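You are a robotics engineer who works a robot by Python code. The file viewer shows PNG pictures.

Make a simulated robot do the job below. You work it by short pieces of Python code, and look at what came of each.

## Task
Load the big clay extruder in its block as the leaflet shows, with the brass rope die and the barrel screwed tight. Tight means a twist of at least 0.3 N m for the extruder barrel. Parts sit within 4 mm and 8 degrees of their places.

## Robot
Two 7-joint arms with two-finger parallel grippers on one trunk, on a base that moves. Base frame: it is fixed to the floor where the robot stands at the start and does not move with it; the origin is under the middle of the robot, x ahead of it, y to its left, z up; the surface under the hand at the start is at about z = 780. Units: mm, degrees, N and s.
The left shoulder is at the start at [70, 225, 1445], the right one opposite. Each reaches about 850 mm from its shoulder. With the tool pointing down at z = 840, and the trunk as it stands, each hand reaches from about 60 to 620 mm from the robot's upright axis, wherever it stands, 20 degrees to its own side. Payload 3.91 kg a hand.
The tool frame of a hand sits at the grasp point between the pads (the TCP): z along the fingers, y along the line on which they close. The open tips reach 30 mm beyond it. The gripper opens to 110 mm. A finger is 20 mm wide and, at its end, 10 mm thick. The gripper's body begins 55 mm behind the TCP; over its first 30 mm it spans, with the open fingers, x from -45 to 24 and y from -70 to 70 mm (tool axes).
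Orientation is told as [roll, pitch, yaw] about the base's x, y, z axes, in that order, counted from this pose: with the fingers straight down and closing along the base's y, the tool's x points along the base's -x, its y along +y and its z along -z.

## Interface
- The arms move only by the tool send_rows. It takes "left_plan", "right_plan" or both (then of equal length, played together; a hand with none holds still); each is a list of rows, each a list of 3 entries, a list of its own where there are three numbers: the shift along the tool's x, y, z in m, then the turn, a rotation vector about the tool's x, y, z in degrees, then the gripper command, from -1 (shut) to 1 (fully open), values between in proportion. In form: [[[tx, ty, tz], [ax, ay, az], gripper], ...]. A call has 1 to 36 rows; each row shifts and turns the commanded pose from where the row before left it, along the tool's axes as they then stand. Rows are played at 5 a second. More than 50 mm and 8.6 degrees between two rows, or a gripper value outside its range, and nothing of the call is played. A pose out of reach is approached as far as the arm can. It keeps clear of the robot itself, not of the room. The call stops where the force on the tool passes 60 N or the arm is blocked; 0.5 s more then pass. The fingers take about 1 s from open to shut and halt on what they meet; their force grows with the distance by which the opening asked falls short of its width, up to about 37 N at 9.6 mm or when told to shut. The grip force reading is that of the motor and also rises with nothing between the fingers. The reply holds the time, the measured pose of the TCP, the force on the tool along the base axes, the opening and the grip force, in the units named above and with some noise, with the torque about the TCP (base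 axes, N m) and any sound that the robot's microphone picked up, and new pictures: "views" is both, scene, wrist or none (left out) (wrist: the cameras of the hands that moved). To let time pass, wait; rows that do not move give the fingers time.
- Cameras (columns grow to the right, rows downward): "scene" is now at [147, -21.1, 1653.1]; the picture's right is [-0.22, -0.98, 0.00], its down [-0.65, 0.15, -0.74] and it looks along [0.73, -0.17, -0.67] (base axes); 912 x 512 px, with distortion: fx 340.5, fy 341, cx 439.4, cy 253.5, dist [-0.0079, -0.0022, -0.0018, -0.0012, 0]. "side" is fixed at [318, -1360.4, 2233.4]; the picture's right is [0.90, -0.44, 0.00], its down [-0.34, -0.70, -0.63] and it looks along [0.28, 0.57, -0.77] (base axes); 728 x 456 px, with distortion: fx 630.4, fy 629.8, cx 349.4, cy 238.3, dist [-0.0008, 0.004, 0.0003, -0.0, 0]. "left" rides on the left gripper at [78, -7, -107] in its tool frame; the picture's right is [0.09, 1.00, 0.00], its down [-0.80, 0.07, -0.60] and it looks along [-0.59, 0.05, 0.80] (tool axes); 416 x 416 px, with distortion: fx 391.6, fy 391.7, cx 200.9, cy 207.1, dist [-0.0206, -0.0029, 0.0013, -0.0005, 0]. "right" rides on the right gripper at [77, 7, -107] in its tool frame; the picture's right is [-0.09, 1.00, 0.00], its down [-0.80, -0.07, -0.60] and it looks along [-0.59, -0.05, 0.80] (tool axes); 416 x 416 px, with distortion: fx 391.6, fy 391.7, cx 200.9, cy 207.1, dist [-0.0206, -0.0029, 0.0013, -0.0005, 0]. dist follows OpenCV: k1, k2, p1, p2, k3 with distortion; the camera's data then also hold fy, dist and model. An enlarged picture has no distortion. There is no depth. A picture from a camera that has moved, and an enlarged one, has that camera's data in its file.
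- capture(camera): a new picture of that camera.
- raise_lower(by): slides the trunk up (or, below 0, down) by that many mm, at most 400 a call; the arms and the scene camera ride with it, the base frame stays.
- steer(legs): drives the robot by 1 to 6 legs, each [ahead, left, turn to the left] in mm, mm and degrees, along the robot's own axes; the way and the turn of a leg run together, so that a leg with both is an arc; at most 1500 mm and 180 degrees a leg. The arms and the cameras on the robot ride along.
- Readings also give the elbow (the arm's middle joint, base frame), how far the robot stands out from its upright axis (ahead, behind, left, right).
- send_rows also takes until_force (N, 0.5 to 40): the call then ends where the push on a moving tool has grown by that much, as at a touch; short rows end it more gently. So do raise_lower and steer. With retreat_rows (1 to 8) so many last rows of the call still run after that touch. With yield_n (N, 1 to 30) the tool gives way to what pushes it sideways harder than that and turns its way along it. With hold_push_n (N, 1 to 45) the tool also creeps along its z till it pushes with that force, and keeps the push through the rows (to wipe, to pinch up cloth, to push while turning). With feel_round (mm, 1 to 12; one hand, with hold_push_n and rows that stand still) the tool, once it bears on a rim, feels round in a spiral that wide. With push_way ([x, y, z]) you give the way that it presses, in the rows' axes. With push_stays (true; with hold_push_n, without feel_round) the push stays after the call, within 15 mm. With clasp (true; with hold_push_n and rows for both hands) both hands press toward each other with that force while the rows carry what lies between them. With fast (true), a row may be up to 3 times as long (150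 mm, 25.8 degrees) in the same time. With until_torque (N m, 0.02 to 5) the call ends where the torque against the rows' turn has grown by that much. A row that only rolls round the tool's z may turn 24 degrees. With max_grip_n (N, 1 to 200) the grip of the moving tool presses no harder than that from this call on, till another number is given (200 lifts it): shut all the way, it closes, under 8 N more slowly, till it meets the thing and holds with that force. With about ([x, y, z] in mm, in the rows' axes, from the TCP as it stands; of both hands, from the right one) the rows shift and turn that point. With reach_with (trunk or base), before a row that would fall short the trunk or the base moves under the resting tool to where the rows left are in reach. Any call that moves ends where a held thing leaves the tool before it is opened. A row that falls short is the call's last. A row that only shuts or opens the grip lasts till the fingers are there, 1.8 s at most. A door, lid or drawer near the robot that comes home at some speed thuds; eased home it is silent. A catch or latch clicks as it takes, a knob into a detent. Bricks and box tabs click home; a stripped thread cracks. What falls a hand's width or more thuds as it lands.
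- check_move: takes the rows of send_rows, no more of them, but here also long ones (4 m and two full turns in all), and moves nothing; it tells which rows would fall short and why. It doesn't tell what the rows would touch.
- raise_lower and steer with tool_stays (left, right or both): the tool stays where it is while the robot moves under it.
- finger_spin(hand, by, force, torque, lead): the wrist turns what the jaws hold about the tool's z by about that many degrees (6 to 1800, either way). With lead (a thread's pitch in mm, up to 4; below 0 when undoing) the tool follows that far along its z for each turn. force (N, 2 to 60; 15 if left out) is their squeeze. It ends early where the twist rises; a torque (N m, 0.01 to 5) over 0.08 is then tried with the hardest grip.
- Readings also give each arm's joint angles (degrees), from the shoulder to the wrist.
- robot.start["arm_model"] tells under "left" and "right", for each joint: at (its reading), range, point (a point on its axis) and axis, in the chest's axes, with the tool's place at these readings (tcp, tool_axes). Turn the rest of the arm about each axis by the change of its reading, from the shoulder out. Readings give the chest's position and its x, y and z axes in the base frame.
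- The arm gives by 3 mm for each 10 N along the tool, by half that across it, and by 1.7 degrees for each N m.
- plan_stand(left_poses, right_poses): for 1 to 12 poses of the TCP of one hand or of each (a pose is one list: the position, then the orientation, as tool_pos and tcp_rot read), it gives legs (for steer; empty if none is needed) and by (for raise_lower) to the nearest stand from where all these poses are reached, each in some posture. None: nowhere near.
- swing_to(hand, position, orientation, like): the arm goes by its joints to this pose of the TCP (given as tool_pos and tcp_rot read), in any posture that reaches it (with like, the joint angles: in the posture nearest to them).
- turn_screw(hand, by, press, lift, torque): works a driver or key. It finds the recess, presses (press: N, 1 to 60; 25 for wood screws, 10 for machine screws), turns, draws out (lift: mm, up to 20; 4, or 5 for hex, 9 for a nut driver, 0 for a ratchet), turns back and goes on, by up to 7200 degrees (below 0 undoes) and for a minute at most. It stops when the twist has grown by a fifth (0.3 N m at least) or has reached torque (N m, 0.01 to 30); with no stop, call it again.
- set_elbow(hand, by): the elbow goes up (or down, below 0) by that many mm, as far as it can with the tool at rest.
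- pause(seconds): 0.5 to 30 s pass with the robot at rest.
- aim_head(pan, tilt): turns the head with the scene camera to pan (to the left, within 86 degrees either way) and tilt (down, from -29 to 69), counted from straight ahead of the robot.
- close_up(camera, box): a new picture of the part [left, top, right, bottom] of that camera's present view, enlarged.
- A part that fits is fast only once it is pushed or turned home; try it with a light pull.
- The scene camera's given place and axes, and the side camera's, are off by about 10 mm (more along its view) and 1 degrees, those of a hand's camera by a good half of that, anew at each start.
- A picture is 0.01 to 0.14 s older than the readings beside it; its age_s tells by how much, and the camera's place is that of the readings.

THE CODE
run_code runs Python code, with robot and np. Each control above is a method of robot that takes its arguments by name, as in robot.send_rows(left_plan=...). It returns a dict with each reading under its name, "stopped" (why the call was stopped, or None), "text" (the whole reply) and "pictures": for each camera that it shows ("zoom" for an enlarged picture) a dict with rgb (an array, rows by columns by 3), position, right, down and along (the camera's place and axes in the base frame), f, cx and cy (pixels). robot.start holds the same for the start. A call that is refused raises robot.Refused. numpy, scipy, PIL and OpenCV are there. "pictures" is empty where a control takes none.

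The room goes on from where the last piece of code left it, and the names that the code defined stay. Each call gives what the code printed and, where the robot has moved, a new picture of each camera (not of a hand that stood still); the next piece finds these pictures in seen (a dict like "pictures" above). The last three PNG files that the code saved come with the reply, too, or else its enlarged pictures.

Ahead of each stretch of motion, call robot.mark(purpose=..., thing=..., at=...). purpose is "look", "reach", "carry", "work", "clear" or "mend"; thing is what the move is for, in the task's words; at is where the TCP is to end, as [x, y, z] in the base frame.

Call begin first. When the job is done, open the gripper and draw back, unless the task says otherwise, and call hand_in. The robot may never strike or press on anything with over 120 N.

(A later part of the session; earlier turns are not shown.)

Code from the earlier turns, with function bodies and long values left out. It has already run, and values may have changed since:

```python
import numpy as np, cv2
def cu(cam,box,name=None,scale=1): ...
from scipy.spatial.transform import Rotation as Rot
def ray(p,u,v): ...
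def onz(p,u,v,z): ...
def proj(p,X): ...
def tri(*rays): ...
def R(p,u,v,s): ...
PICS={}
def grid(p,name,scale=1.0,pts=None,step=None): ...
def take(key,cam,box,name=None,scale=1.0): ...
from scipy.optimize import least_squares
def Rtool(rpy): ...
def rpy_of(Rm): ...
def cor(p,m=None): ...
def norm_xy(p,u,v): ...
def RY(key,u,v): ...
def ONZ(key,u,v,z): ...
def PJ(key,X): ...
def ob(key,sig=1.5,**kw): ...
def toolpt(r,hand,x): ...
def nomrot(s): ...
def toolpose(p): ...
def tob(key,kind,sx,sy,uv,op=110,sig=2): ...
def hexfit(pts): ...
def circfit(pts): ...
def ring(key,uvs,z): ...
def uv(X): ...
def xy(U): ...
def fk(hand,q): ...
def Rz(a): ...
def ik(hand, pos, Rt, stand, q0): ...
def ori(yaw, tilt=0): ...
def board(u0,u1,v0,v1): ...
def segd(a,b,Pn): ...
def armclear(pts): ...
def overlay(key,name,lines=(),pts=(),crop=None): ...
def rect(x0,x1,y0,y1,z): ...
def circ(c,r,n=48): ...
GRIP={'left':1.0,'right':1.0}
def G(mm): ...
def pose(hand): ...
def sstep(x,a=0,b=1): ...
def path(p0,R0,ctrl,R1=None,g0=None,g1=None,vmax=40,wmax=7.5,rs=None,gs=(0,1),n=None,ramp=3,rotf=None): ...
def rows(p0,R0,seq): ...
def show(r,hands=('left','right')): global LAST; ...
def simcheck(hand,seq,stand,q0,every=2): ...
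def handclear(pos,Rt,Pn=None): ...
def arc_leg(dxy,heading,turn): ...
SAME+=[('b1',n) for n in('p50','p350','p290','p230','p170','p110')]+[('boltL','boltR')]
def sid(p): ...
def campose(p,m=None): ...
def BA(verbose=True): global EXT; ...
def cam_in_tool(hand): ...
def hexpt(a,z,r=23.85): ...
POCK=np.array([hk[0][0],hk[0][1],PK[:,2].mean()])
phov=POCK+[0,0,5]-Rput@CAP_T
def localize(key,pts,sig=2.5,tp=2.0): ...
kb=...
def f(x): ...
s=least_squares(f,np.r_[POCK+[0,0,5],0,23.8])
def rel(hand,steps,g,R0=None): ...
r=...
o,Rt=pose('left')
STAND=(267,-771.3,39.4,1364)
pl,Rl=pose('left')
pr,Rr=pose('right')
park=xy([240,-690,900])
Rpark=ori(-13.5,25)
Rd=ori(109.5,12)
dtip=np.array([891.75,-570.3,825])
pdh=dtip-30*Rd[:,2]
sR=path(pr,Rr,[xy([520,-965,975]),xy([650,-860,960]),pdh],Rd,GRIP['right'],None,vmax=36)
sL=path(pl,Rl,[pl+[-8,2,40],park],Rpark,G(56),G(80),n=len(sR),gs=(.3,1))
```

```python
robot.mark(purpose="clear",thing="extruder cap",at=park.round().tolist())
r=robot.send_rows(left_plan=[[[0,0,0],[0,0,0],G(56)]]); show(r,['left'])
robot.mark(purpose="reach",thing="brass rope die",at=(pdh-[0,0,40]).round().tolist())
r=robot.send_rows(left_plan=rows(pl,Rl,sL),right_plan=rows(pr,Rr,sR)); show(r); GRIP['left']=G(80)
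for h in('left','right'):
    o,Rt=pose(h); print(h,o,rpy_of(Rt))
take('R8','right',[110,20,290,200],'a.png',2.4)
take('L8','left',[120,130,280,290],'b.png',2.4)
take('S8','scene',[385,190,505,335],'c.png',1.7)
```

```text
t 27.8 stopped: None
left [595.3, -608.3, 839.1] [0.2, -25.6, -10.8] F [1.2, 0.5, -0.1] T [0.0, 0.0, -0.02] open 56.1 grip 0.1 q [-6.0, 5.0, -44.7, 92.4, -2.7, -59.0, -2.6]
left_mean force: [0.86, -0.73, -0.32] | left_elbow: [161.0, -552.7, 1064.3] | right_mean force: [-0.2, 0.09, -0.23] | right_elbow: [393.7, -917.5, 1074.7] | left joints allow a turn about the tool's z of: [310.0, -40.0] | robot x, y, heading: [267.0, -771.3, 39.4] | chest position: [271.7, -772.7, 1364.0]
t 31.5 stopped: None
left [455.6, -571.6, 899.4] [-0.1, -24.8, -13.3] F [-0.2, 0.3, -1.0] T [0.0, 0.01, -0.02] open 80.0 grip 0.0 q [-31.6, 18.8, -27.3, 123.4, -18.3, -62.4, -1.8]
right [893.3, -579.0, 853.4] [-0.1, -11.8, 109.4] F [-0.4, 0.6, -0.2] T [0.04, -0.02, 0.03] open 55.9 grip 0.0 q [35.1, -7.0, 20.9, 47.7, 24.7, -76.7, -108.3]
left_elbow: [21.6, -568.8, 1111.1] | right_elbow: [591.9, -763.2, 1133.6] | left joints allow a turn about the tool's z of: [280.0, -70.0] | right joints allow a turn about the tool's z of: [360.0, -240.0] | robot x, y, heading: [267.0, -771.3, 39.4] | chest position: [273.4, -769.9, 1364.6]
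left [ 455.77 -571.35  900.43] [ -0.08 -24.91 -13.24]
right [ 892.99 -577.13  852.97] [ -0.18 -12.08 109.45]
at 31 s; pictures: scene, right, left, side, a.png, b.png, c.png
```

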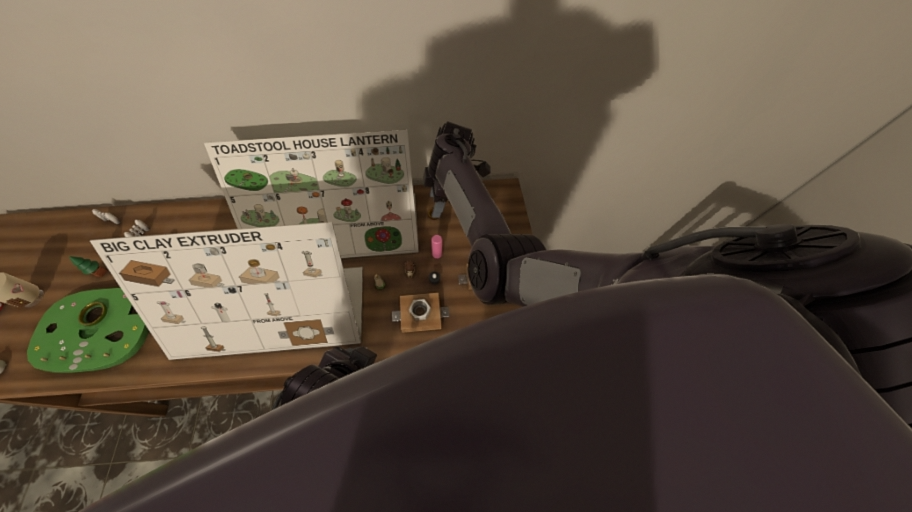

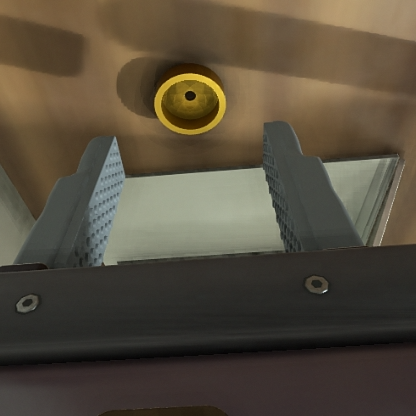

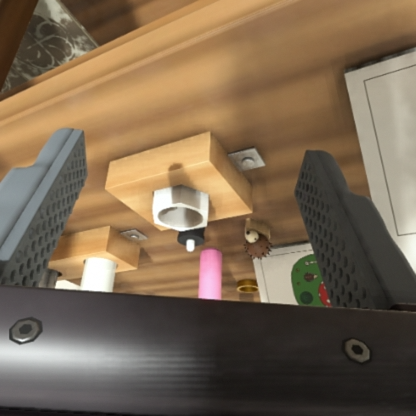

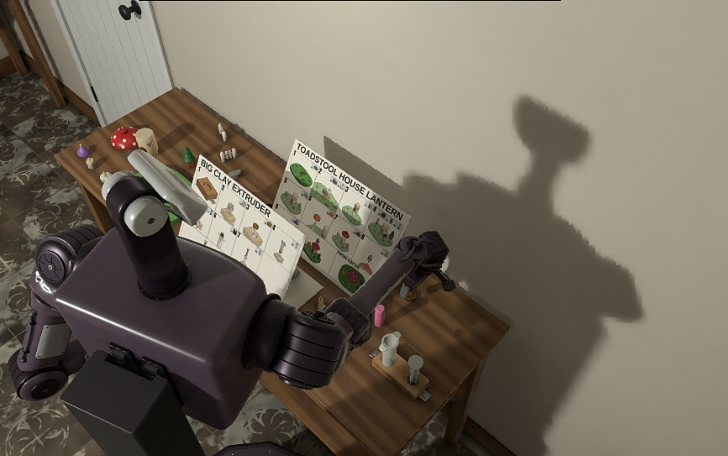

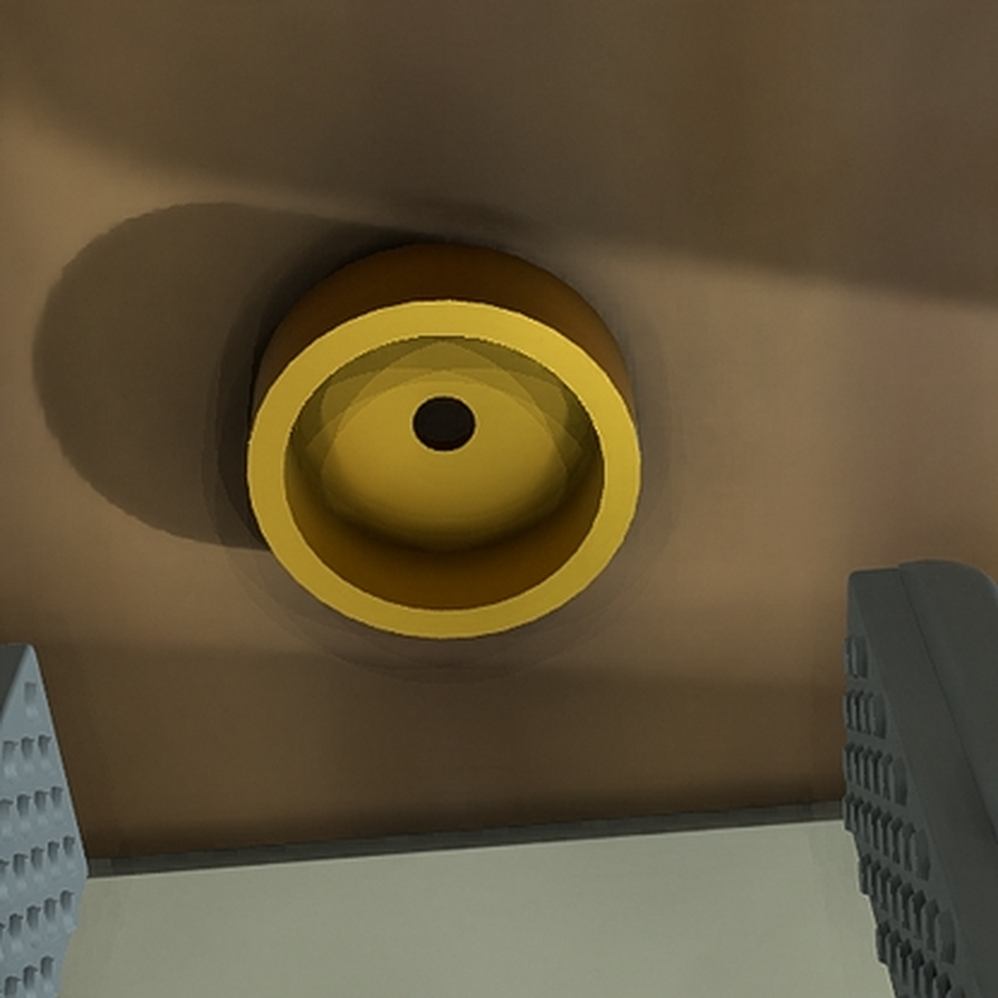

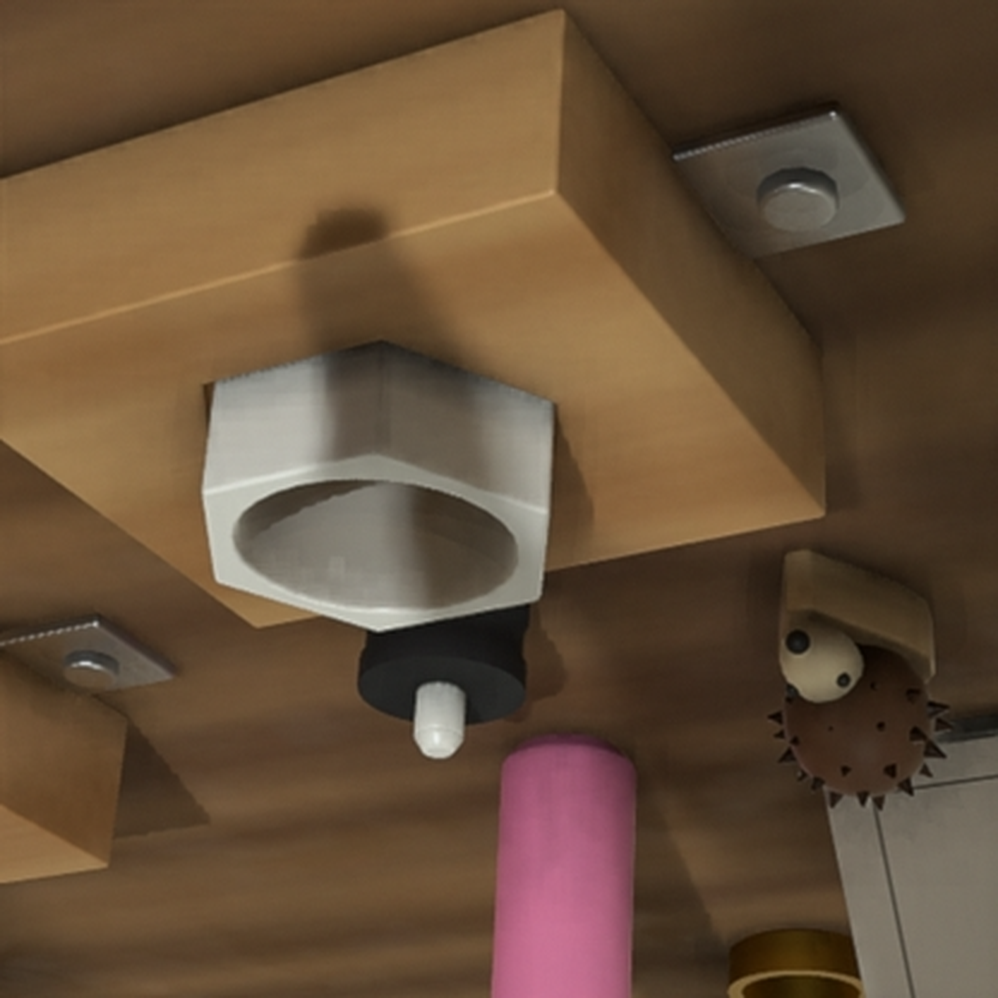

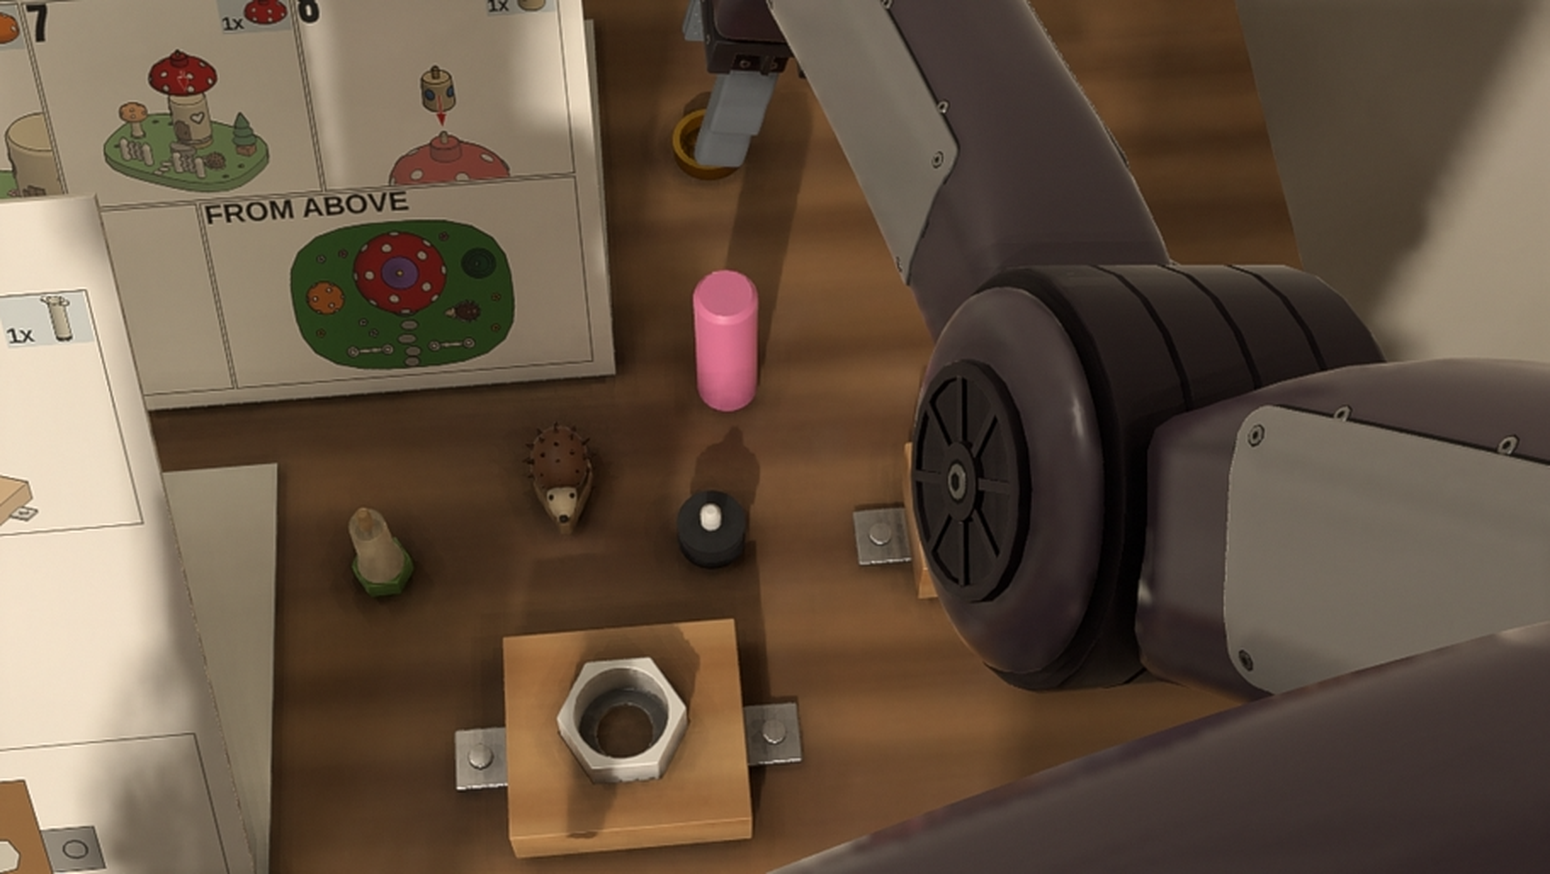

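```python
from scipy.ndimage import map_coordinates, gaussian_filter
def edgepts(key,c,r,arc=(0,360),n=60,rng=8,thr=3):
    p=PICS[key]; s=p['scale']; im=np.stack([gaussian_filter(p['rgb'][...,i].astype(float),.7) for i in range(3)],-1)
    a=np.radians(np.linspace(arc[0],arc[1],n,endpoint=False)); e=np.stack([np.cos(a),np.sin(a),0*a],1); tn=np.stack([-np.sin(a),np.cos(a),0*a],1)
    U=PJ(key,np.array(c)+r*e); T=PJ(key,np.array(c)+r*e+.05*tn)-U; N=np.c_[T[:,1],-T[:,0]]; N/=np.linalg.norm(N,axis=1)[:,None]
    t=np.linspace(-rng,rng,int(4*rng)+1); out=[]
    for u,nn in zip(U,N):
        q=(u+np.outer(t,nn)+.5)/s-.5
        if q.min()<1 or q[:,0].max()>im.shape[1]-2 or q[:,1].max()>im.shape[0]-2: continue
        v=np.stack([map_coordinates(im[...,i],[q[:,1],q[:,0]],order=3,prefilter=False) for i in range(3)],1)
        g=np.linalg.norm(np.gradient(v,t,axis=0),axis=1)*s; j=g.argmax()
        if 0<j<len(t)-1 and g[j]>thr: out.append(u+t[j]*nn)
    return np.array(out)
def rfit(key,U,z,r=None):
    X=np.array([ONZ(key,*u,z) for u in U])[:,:2]; c,d=circfit(X)
    f=(lambda x: np.linalg.norm(X-x[:2],axis=1)-(x[2] if r is None else r))
    s=least_squares(f,np.r_[c,d/2],loss='cauchy',f_scale=.15)
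    return s.x[:2],2*(s.x[2] if r is None else r),float(np.median(np.abs(s.fun))),len(U)
c,d=ring('R8',[(248,468),(641,466),(445,299),(444,639)],791); print(c,d)
Uo=edgepts('R8',[*c,791],d/2)
for z in(789,790,791,792,793):
    c,d,e,n=rfit('R8',Uo,z); o,dd=RY('R8',445,242)
    nn=-dd[:2]/np.linalg.norm(dd[:2]); t=((c+nn*d/2-o[:2])@dd[:2])/(dd[:2]@dd[:2])
    print(z,c,d,e,n,'bottom z',(o+t*dd)[2])
c,d=ring('sd3',[(790,160),(926,160),(858,103),(858,215)],791); print('side',rfit('sd3',edgepts('sd3',[*c,791],d/2,rng=5),791))
c,d=ring('S5',[(544,114),(620,114),(582,82),(582,146)],791); print('scene',rfit('S5',edgepts('S5',[*c,791],d/2,rng=4),791))
take('d8','side',[385,255,445,315],'a.png',1.6)
take('L8b','left',[215,255,285,300],'b.png',2)
```

```text
[ 891.02 -569.8 ] 32.42081866341353
789 [ 890.81 -568.5 ] 32.744345897778025 0.016973452260129918 60 bottom z 780.0386783345639
790 [ 890.96 -569.16] 32.531795292284166 0.016865409970456824 60 bottom z 781.0968572696007
791 [ 891.12 -569.81] 32.31924460414272 0.016757332483733123 60 bottom z 782.1550360796175
792 [ 891.27 -570.47] 32.106693833292255 0.01664921984980161 60 bottom z 783.2132147647934
793 [ 891.43 -571.12] 31.894142979677238 0.016541072116457833 60 bottom z 784.2713933253017
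side (array([ 891.1, -571.1]), np.float64(32.859554956429484), 0.022318657612204973, 60)
scene (array([ 891.62, -570.08]), np.float64(33.11032598475781), 0.05438315390472681, 55)
at 31 s; pictures: a.png, b.png
```

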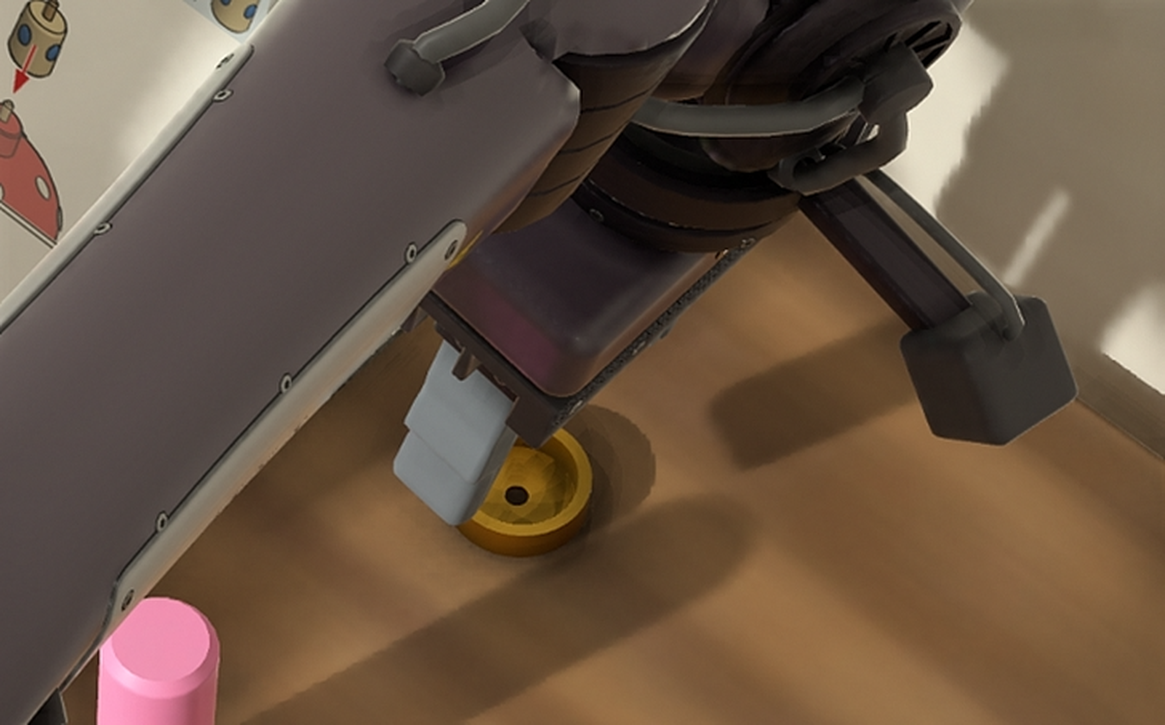

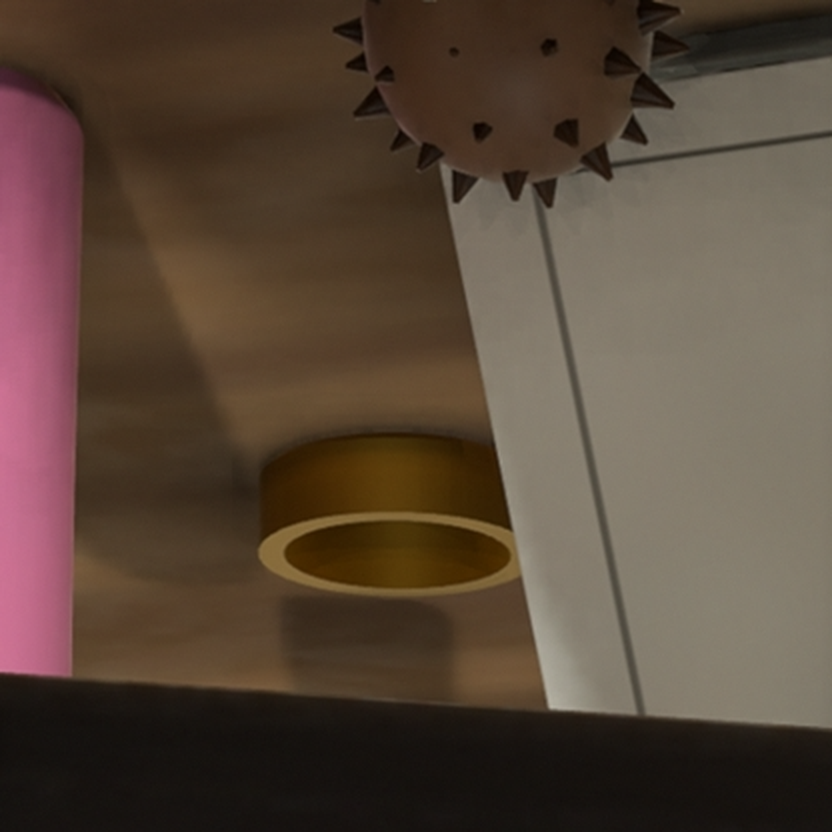

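```python
pr,Rr=toolpose(PICS['R8'])
dtip=np.array([890.85,-568.7,789.3-4.0]); pdg=dtip-29.8*Rd[:,2]
s=path(pr,Rr,[pdg+[0,0,12],pdg],Rd,G(56),G(46),vmax=13,ramp=2)
robot.mark(purpose="reach",thing="brass rope die",at=pdg.round().tolist())
r=robot.send_rows(right_plan=rows(pr,Rr,s)); show(r,['right'])
o,Rt=pose('right'); print(pdg,o,rpy_of(Rt))
take('R9','right',[105,60,285,240],'a.png',2.4)
take('d9','side',[392,275,432,310],'b.png',1.6)
take('L9','left',[215,255,285,300],'c.png',2)
```

```text
t 32.9 stopped: None
right [893.1, -574.9, 814.8] [0.3, -11.8, 109.4] F [-1.6, -0.2, -0.2] T [0.0, -0.01, -0.02] open 45.8 grip 0.0 q [39.2, -5.1, 24.6, 34.7, 19.6, -68.2, -105.2]
left_elbow: [20.4, -572.4, 1114.0] | right_elbow: [609.6, -757.2, 1144.3] | right joints allow a turn about the tool's z of: [310.0, -140.0] | robot x, y, heading: [267.0, -771.3, 39.4] | chest position: [273.5, -769.8, 1364.6]
[ 892.92 -574.54  814.45] [ 894.05 -574.78  814.65] [  0.22 -11.86 109.42]
at 33 s; pictures: scene, right, side, a.png, b.png, c.png
```

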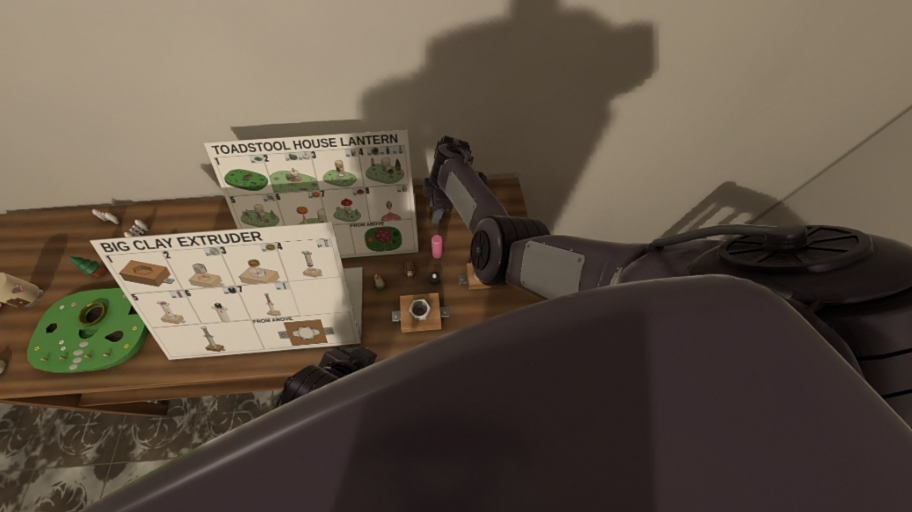

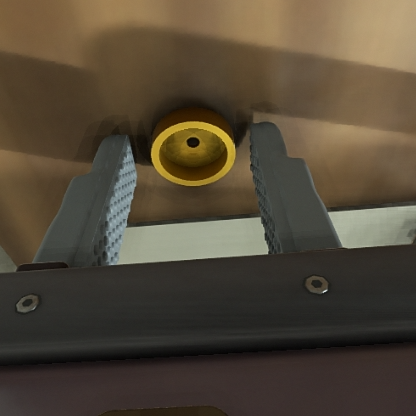

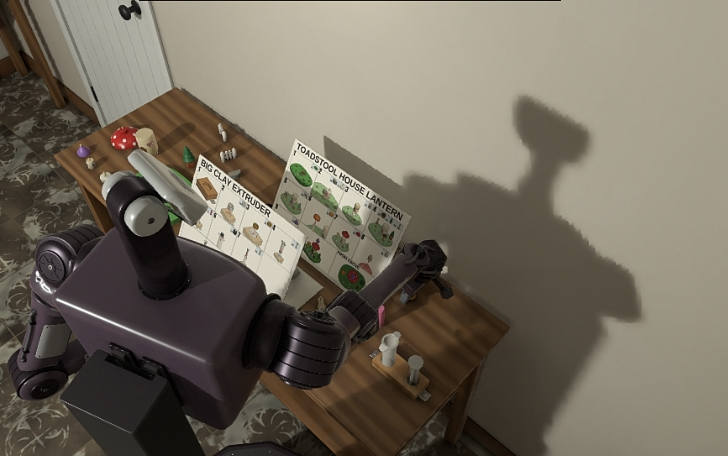

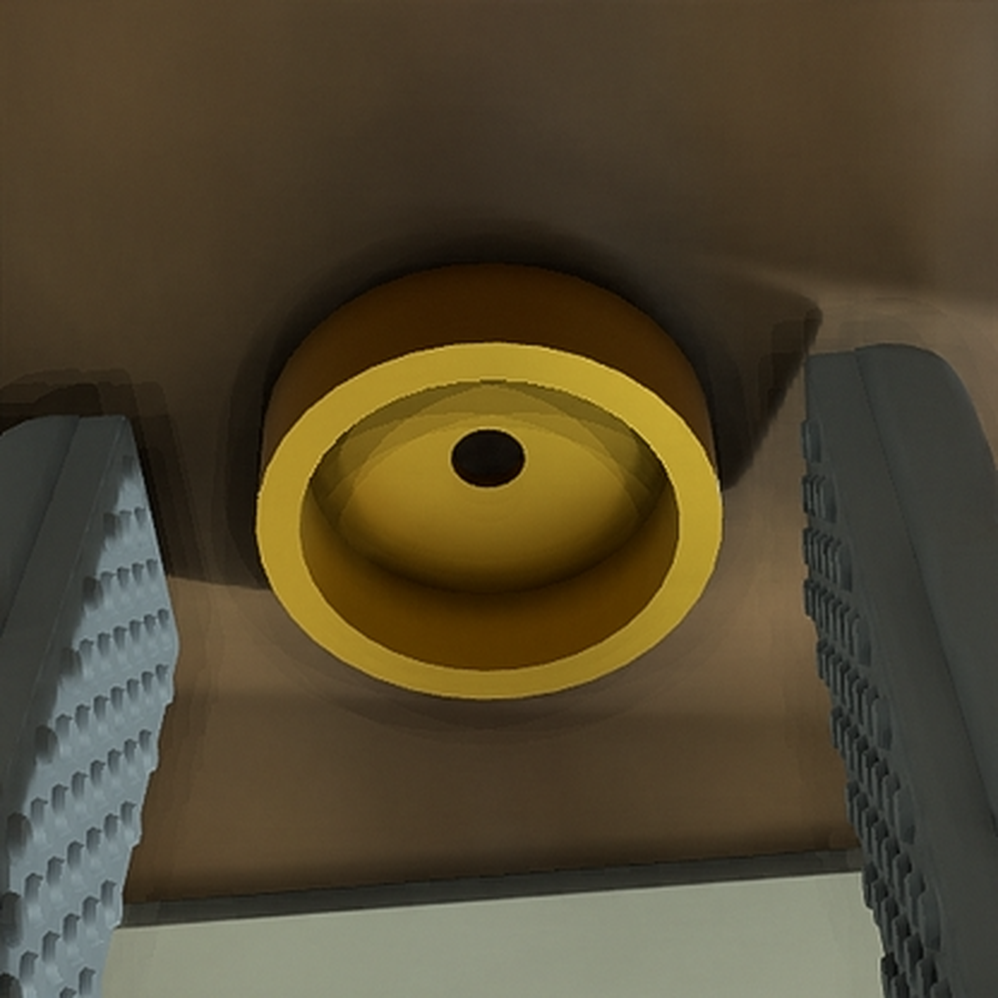

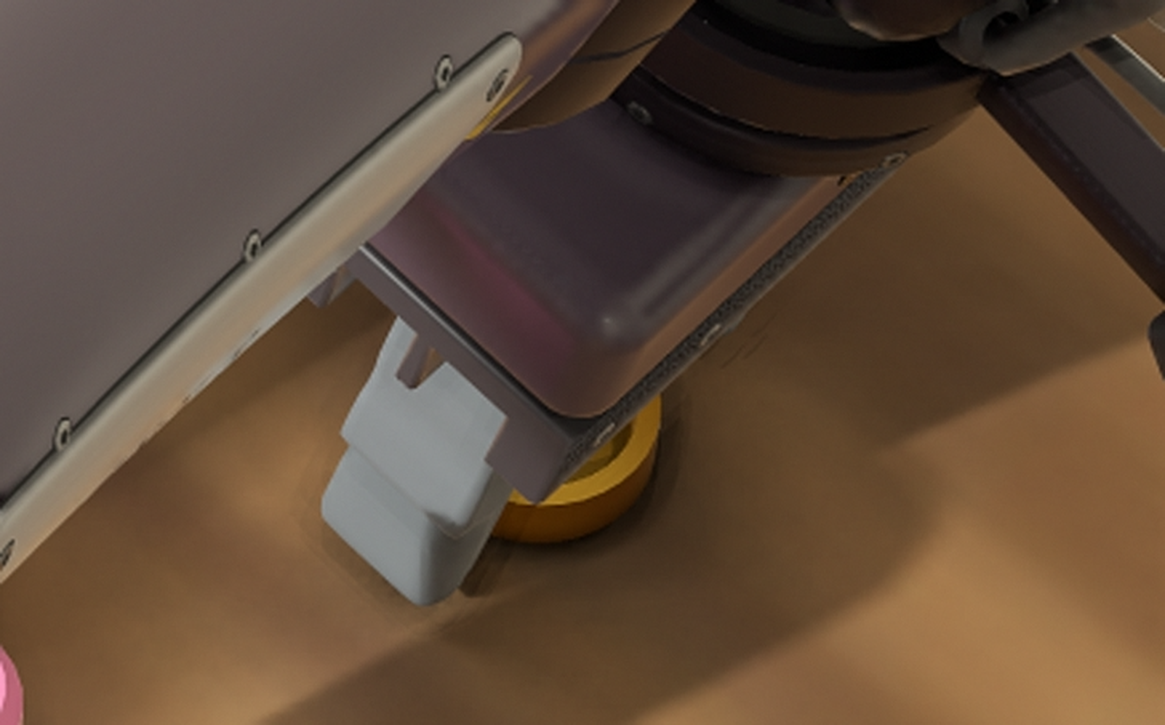

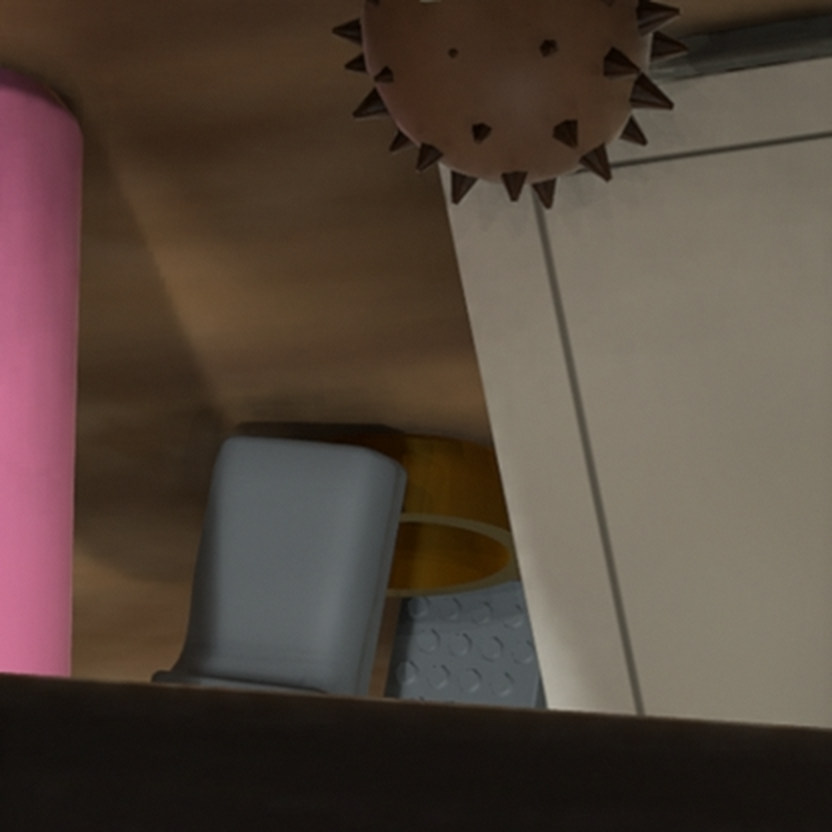

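```python
o9,R9=toolpose(PICS['R9'])
c,d=ring('R9',[(256,520),(723,518),(489,342),(487,700)],790); U9=edgepts('R9',[*c,790],d/2)
for z in(789,790,791,792):
    c,d,e,n=rfit('R9',U9,z); print(z,c,d,e,'tool',R9.T@(np.r_[c,z]-o9))
print('tips z',[(o9+R9@np.array([x,23,29.8]))[2] for x in(-9.5,0,9.5)])
# left view: finger corner and die rim
c,d=ring('L8b',[(258,553),(395,512),(395,597),(520,575)],790); print(c,d,rfit('L8b',edgepts('L8b',[*c,790],d/2,arc=(120,400),rng=6),790))
print(PJ('L9',[o9+R9@np.array([x,y,29.8]) for x,y in((9.5,31),(-9.5,31),(-9.5,23),(9.5,23))]))
print(PJ('d9',[o9+R9@np.array([x,y,29.8]) for x,y in((9.5,31),(-9.5,31),(-9.5,23),(9.5,23))]))
```

```text
789 [ 891.26 -569.54] 32.659730112638286 0.022721545889504924 tool [-0.47  0.78 26.31]
790 [ 891.48 -570.37] 32.378585939733405 0.022555227842675052 tool [ 0.16  0.86 25.15]
791 [ 891.69 -571.21] 32.097441545879185 0.022388663721208957 tool [ 0.8   0.94 24.  ]
792 [ 891.91 -572.04] 31.816296924519367 0.02222184720165199 tool [ 1.43  1.02 22.84]
tips z [np.float64(787.520818151318), np.float64(785.5686350898833), np.float64(783.6164520284484)]
[ 891.47 -571.59] 32.92495813237821 (array([ 891.2 , -571.52]), np.float64(32.87107973108258), 0.05507518258215782, 59)
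[[238.95 434.13]
 [390.14 448.63]
 [416.57 469.63]
 [266.6  454.92]]
[[430.07 601.01]
 [324.43 502.79]
 [364.05 465.88]
 [469.58 563.79]]
at 33 s; pictures: none, as the robot has not moved
```

```python
r=robot.send_rows(right_plan=[[[0,0.0004,0.0003],[0,0,0],G(44)],[[0,0,0],[0,0,0],-1]],max_grip_n=18); show(r,['right']); GRIP['right']=-1
take('R10','right',[105,60,285,240],'a.png',2.4)
o10,R10=toolpose(PICS['R10'])
c,d=ring('R10',[(256,520),(723,518),(489,342),(487,700)],790); U10=edgepts('R10',[*c,790],d/2,rng=14,arc=(0,360))
for z in(788,789,790,791):
    c,d,e,n=rfit('R10',U10,z); print(z,c,d,e,'tool',R10.T@(np.r_[c,z]-o10))
```

```text
t 34.6 stopped: None
right [894.1, -574.4, 814.4] [0.1, -11.7, 109.4] F [-0.5, -0.6, 0.4] T [0.04, -0.03, 0.03] open 32.0 grip 18.0 q [38.8, -5.2, 24.5, 35.1, 19.6, -68.2, -105.2]
left_elbow: [22.8, -573.5, 1111.2] | right_elbow: [609.5, -760.8, 1143.6] | right joints allow a turn about the tool's z of: [310.0, -140.0] | robot x, y, heading: [267.0, -771.3, 39.4] | chest position: [273.6, -769.8, 1364.6]
788 [ 890.46 -567.18] 33.16548944651181 0.020898195425298027 tool [-1.41 -0.23 27.68]
789 [ 890.67 -568.02] 32.88261648587598 0.020755824039632387 tool [-0.77 -0.15 26.53]
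790 [ 890.87 -568.86] 32.59974365515707 0.020613300525122114 tool [-0.13 -0.06 25.37]
791 [ 891.08 -569.71] 32.31687096294887 0.02047062496841434 tool [ 0.51  0.03 24.22]
at 35 s; pictures: scene, right, side, a.png
```

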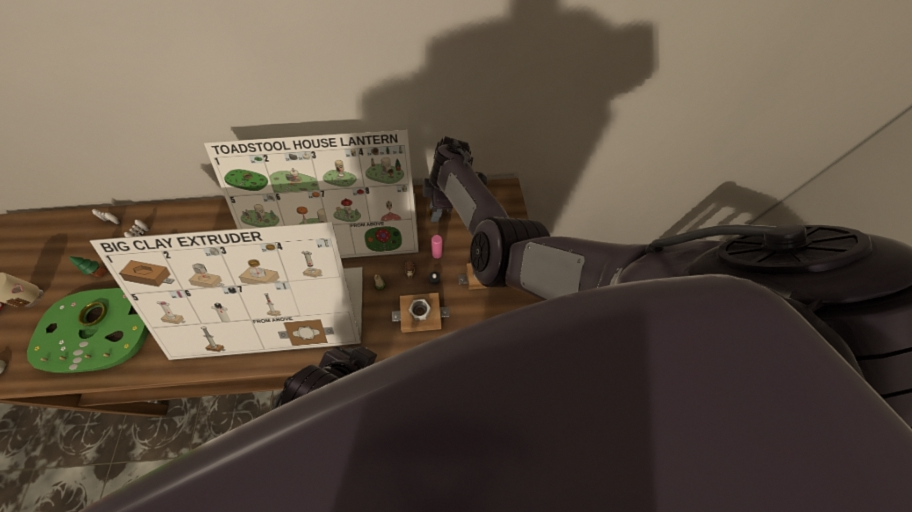

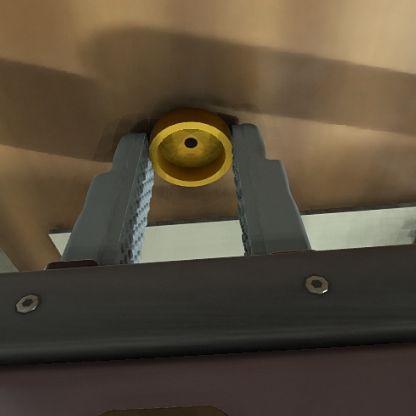

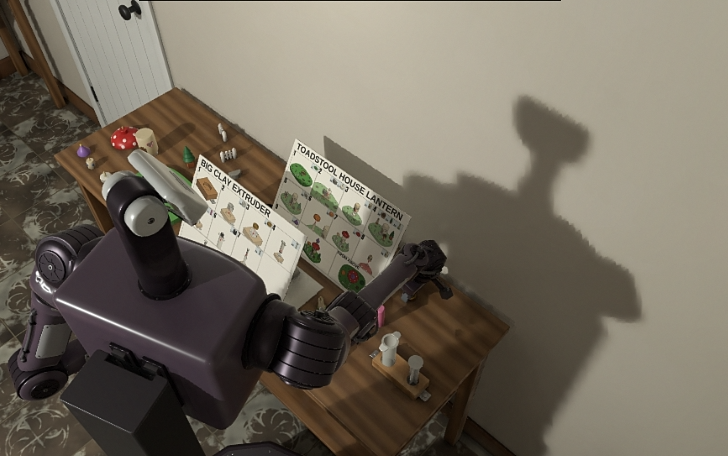

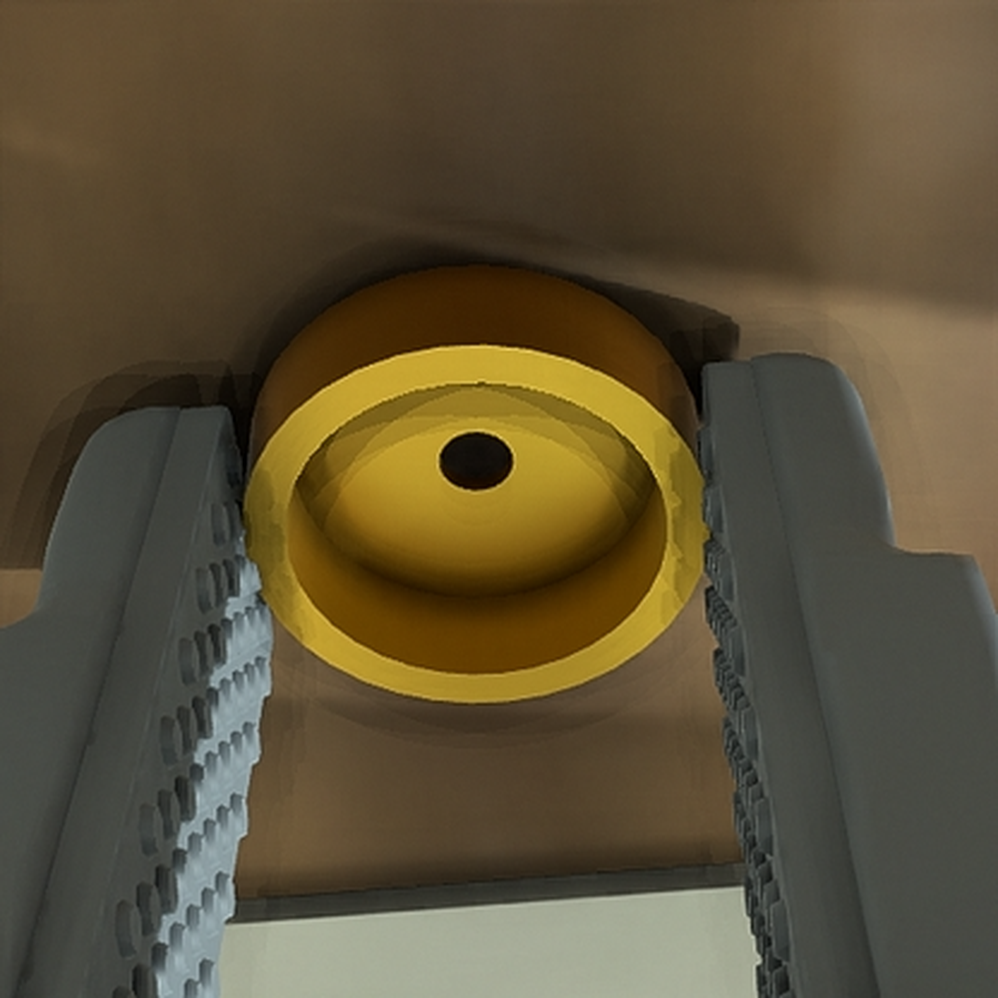

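```python
DIE_T=np.array([-.35,-.1,25.8]); DIE_UP=R10.T@np.array([0,0,1.])
ob('L8',sig=3,b3=(556,191),b3b=(562,10),b4=(826,514),b1=(259,627),boltL=(797,205),p170=(381,340),p110=(556,404),p230=(203,385),pist=(438,745),
   k170=(377,453),k110=(548,510),k50=(541,595),k350=(381,632),k290=(215,580),k230=(203,492))
ob('S8',sig=1.5,b4=(503,637),b1=(734,618),b2=(751,819),b3=(510,837),b2b=(750,837),b3b=(516,857),boltL=(480,756),boltR=(773,731),clay=(725,293),
   k50=(586,660),k350=(651,656),k290=(687,710),k230=(659,765),k170=(592,769),k110=(557,715))
SAME+=[('k170',n) for n in('k110','k50','k350','k290','k230')]
tob('R9','tip',1,-1,(131,416),op=45.8,sig=4);tob('R9','tip',-1,-1,(180,645),op=45.8,sig=4);tob('R9','tip',1,1,(806,354),op=45.8,sig=4)
P,SD=BA()
KK=np.array([P[n] for n in('k170','k110','k50','k350','k290','k230')]); print(hexfit(KK),KK[:,2].mean(),P['b1'],P['p170'])
zc=KK[:,2].mean()
c,d=ring('L8',[(234,537),(518,552),(378,479),(376,609)],zc); print('L',rfit('L8',edgepts('L8',[*c,zc],d/2,rng=6),zc))
c,d=ring('S8',[(574,713),(670,711),(620,667),(624,758)],zc); print('S',rfit('S8',edgepts('S8',[*c,zc],d/2,rng=3),zc))
```

```text
scene [-1.23, -0.16, 0.12, -2.4, 7.93, -6.63] [0.14, 0.13, 0.09, 1.94, 1.97, 1.36]
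side [-0.58, 0.3, 0.94, -2.39, -5.02, 2.38] [0.11, 0.13, 0.09, 3.93, 3.34, 2.9]
left [0.11, -0.08, -0.37, 2.81, -1.18, 9.81] [0.16, 0.09, 0.09, 0.22, 0.56, 0.57]
right [-0.08, 0.13, 0.28, 3.25, 3.4, 1.76] [0.14, 0.14, 0.1, 0.41, 0.53, 0.58]
ext [  9.48  29.49  22.53  24.86 -62.95 780.92] [0.09 0.62 1.31 0.65 1.23 0.94]
  shot left [ 342. -551.  965.] [-0.01  0.03  0.04  0.39 -0.12 -0.31]
  shot left [ 366.  210. 1066.] [-0.04 -0.02 -0.03 -0.28  0.73 -0.3 ]
  shot left [ 421. -590.  998.] [ 0.05  0.03 -0.02  0.16 -0.65 -0.7 ]
  shot left [575.  30. 931.] [ 0.01 -0.01  0.02 -0.01 -0.15 -0.04]
  shot right [ 275. -420. 1128.] [ 0.01 -0.04  0.03 -0.17 -0.3  -0.33]
  shot right [ 319. -192. 1068.] [-0.03  0.02 -0.06 -0.08  0.26  0.25]
  shot right [ 746. -922. 1048.] [ 0.03 -0.04  0.02 -0.45 -0.35 -0.1 ]
  shot scene [ 123.  -33. 1626.] [-0.01  0.    0.03 -0.31  0.04 -0.24]
  shot scene [ 147.  -21. 1653.] [-0.06 -0.02  0.01  0.24  0.34 -0.21]
  shot scene [ 381. -720. 1546.] [ 0.02  0.   -0.01  0.03 -0.15  0.19]
  shot scene [ 383. -720. 1546.] [ 0.03  0.01 -0.02  0.01 -0.14  0.25]
  shot side [  318. -1360.  2233.] [-0.  0.  0. -0. -0.  0.]
  res ('sd1', 'b2') [-4.68  2.06]
  res ('sd4', 'c224') [-0.98  4.  ]
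  res ('R1', 'tip') [ 4.97 -0.41]
  res ('R1', 'tip') [2.82 4.7 ]
  res ('R9', 'tip') [-8.8   2.38]
(array([ 612.33, -611.35]), array([24.02, 23.76, 24.32, 24.43, 23.9 , 24.28]), np.float64(-11.236735223677679), np.float64(41.77129071095911)) 820.3668068151604 [ 664.11 -640.71  805.8 ] [ 587.58 -606.91  805.83]
L (array([ 612.75, -611.61]), np.float64(35.354394526541334), 0.08474999746252543, 60)
S (array([ 612.18, -611.08]), np.float64(35.189096094997076), 0.05343175775101194, 60)
at 35 s; pictures: none, as the robot has not moved
```

```python
CAP=np.array([612.4,-611.3,820.4])
ax=np.cross(Rd@DIE_UP,[0,0,1]); Rdp=Rot.from_rotvec(ax).as_matrix()@Rd; print(rpy_of(Rdp))
pdp=CAP+[0,0,9.5+4]-Rdp@DIE_T
pr,Rr=pose('right')
s=path(pr,Rr,[pr+[0,0,45],xy([645,-852,935]),xy([500,-825,945]),pdp+[0,0,65],pdp],Rdp,-1,None,vmax=34)
for a,b,_ in s: print(np.round(uv(a)),handclear(a,b))
print(robot.check_move(right_plan=rows(pr,Rr,s))['text'])
```

```text
[  0.06 -11.88 109.49]
[ 650. -839.  824.] [47, 43, 23, 114]
[ 649. -840.  843.] [44, 44, 23, 114]
[ 646. -842.  871.] [44, 46, 25, 116]
[ 635. -844.  902.] [46, 48, 28, 119]
[ 612. -843.  925.] [45, 48, 28, 120]
[ 581. -839.  935.] [41, 45, 45, 126]
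[ 548. -833.  939.] [35, 55, 71, 137]
[ 516. -826.  939.] [39, 76, 97, 151]
[ 484. -818.  938.] [58, 99, 123, 167]
[ 452. -809.  934.] [81, 123, 133, 185]
[ 421. -800.  926.] [103, 144, 124, 203]
[ 394. -792.  910.] [118, 136, 116, 207]
[ 378. -788.  887.] [120, 132, 111, 203]
[ 374. -786.  869.] [115, 130, 110, 201]
[ 373. -786.  859.] [111, 130, 110, 201]
every row is in reach
at 35 s; pictures: scene, side
```

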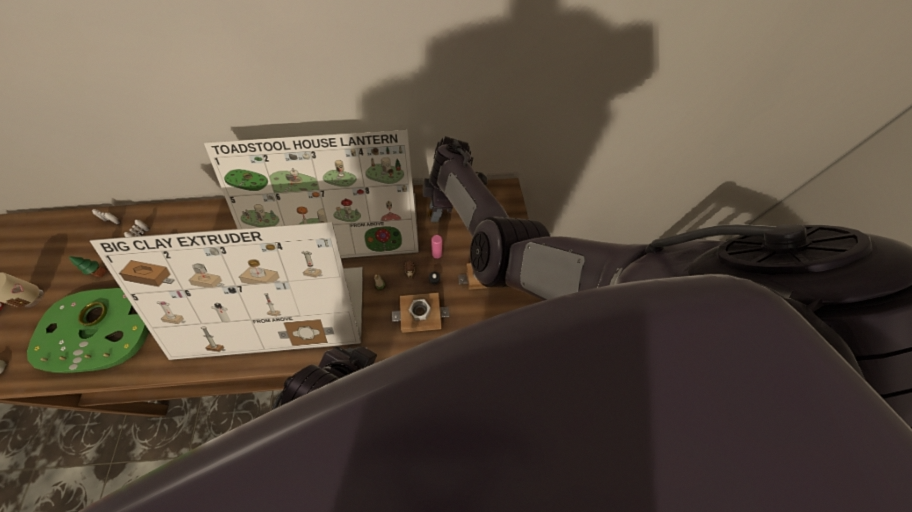

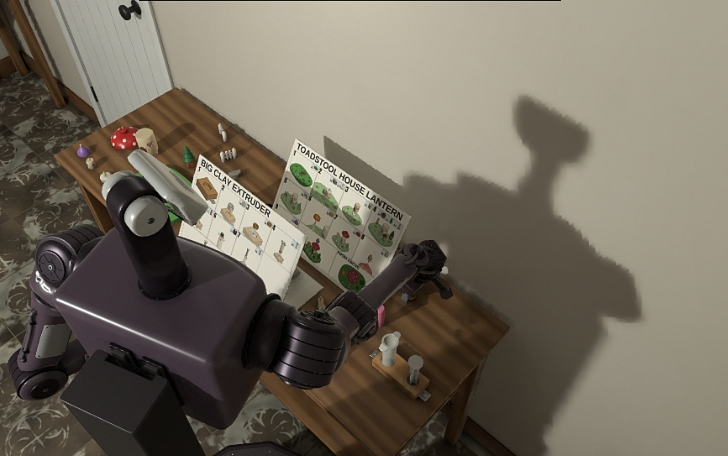

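```python
pdp=CAP+[0,0,9.5+5]-Rdp@DIE_T
s=path(pr,Rr,[pr+[0,0,45],xy([645,-854,935]),xy([500,-828,940]),pdp+[0,0,65],pdp],Rdp,-1,None,vmax=34)
robot.mark(purpose="carry",thing="brass rope die",at=(pdp-[0,0,8]).round().tolist())
r=robot.send_rows(right_plan=rows(pr,Rr,s)); show(r,['right'])
o,Rt=pose('right'); print(pdp,o,rpy_of(Rt))
take('R11','right',[105,50,285,230],'a.png',2.4)
take('L11','left',[130,150,240,260],'b.png',2.4)
```

```text
t 40.4 stopped: None
right [615.6, -619.3, 860.7] [0.2, -11.9, 109.7] F [0.0, 0.2, 0.0] T [0.01, 0.0, 0.02] open 32.0 grip 17.2 q [33.4, 40.7, -69.3, 100.6, -61.2, -36.9, 56.7]
left_elbow: [21.7, -573.4, 1112.9] | right_elbow: [691.1, -955.2, 1171.5] | right joints allow a turn about the tool's z of: [240.0, -260.0] | robot x, y, heading: [267.0, -771.3, 39.4] | chest position: [272.0, -770.3, 1365.7]
[ 614.22 -616.65  860.08] [ 615.45 -617.2   860.36] [  0.17 -12.1  109.63]
at 40 s; pictures: scene, right, side, a.png, b.png
```

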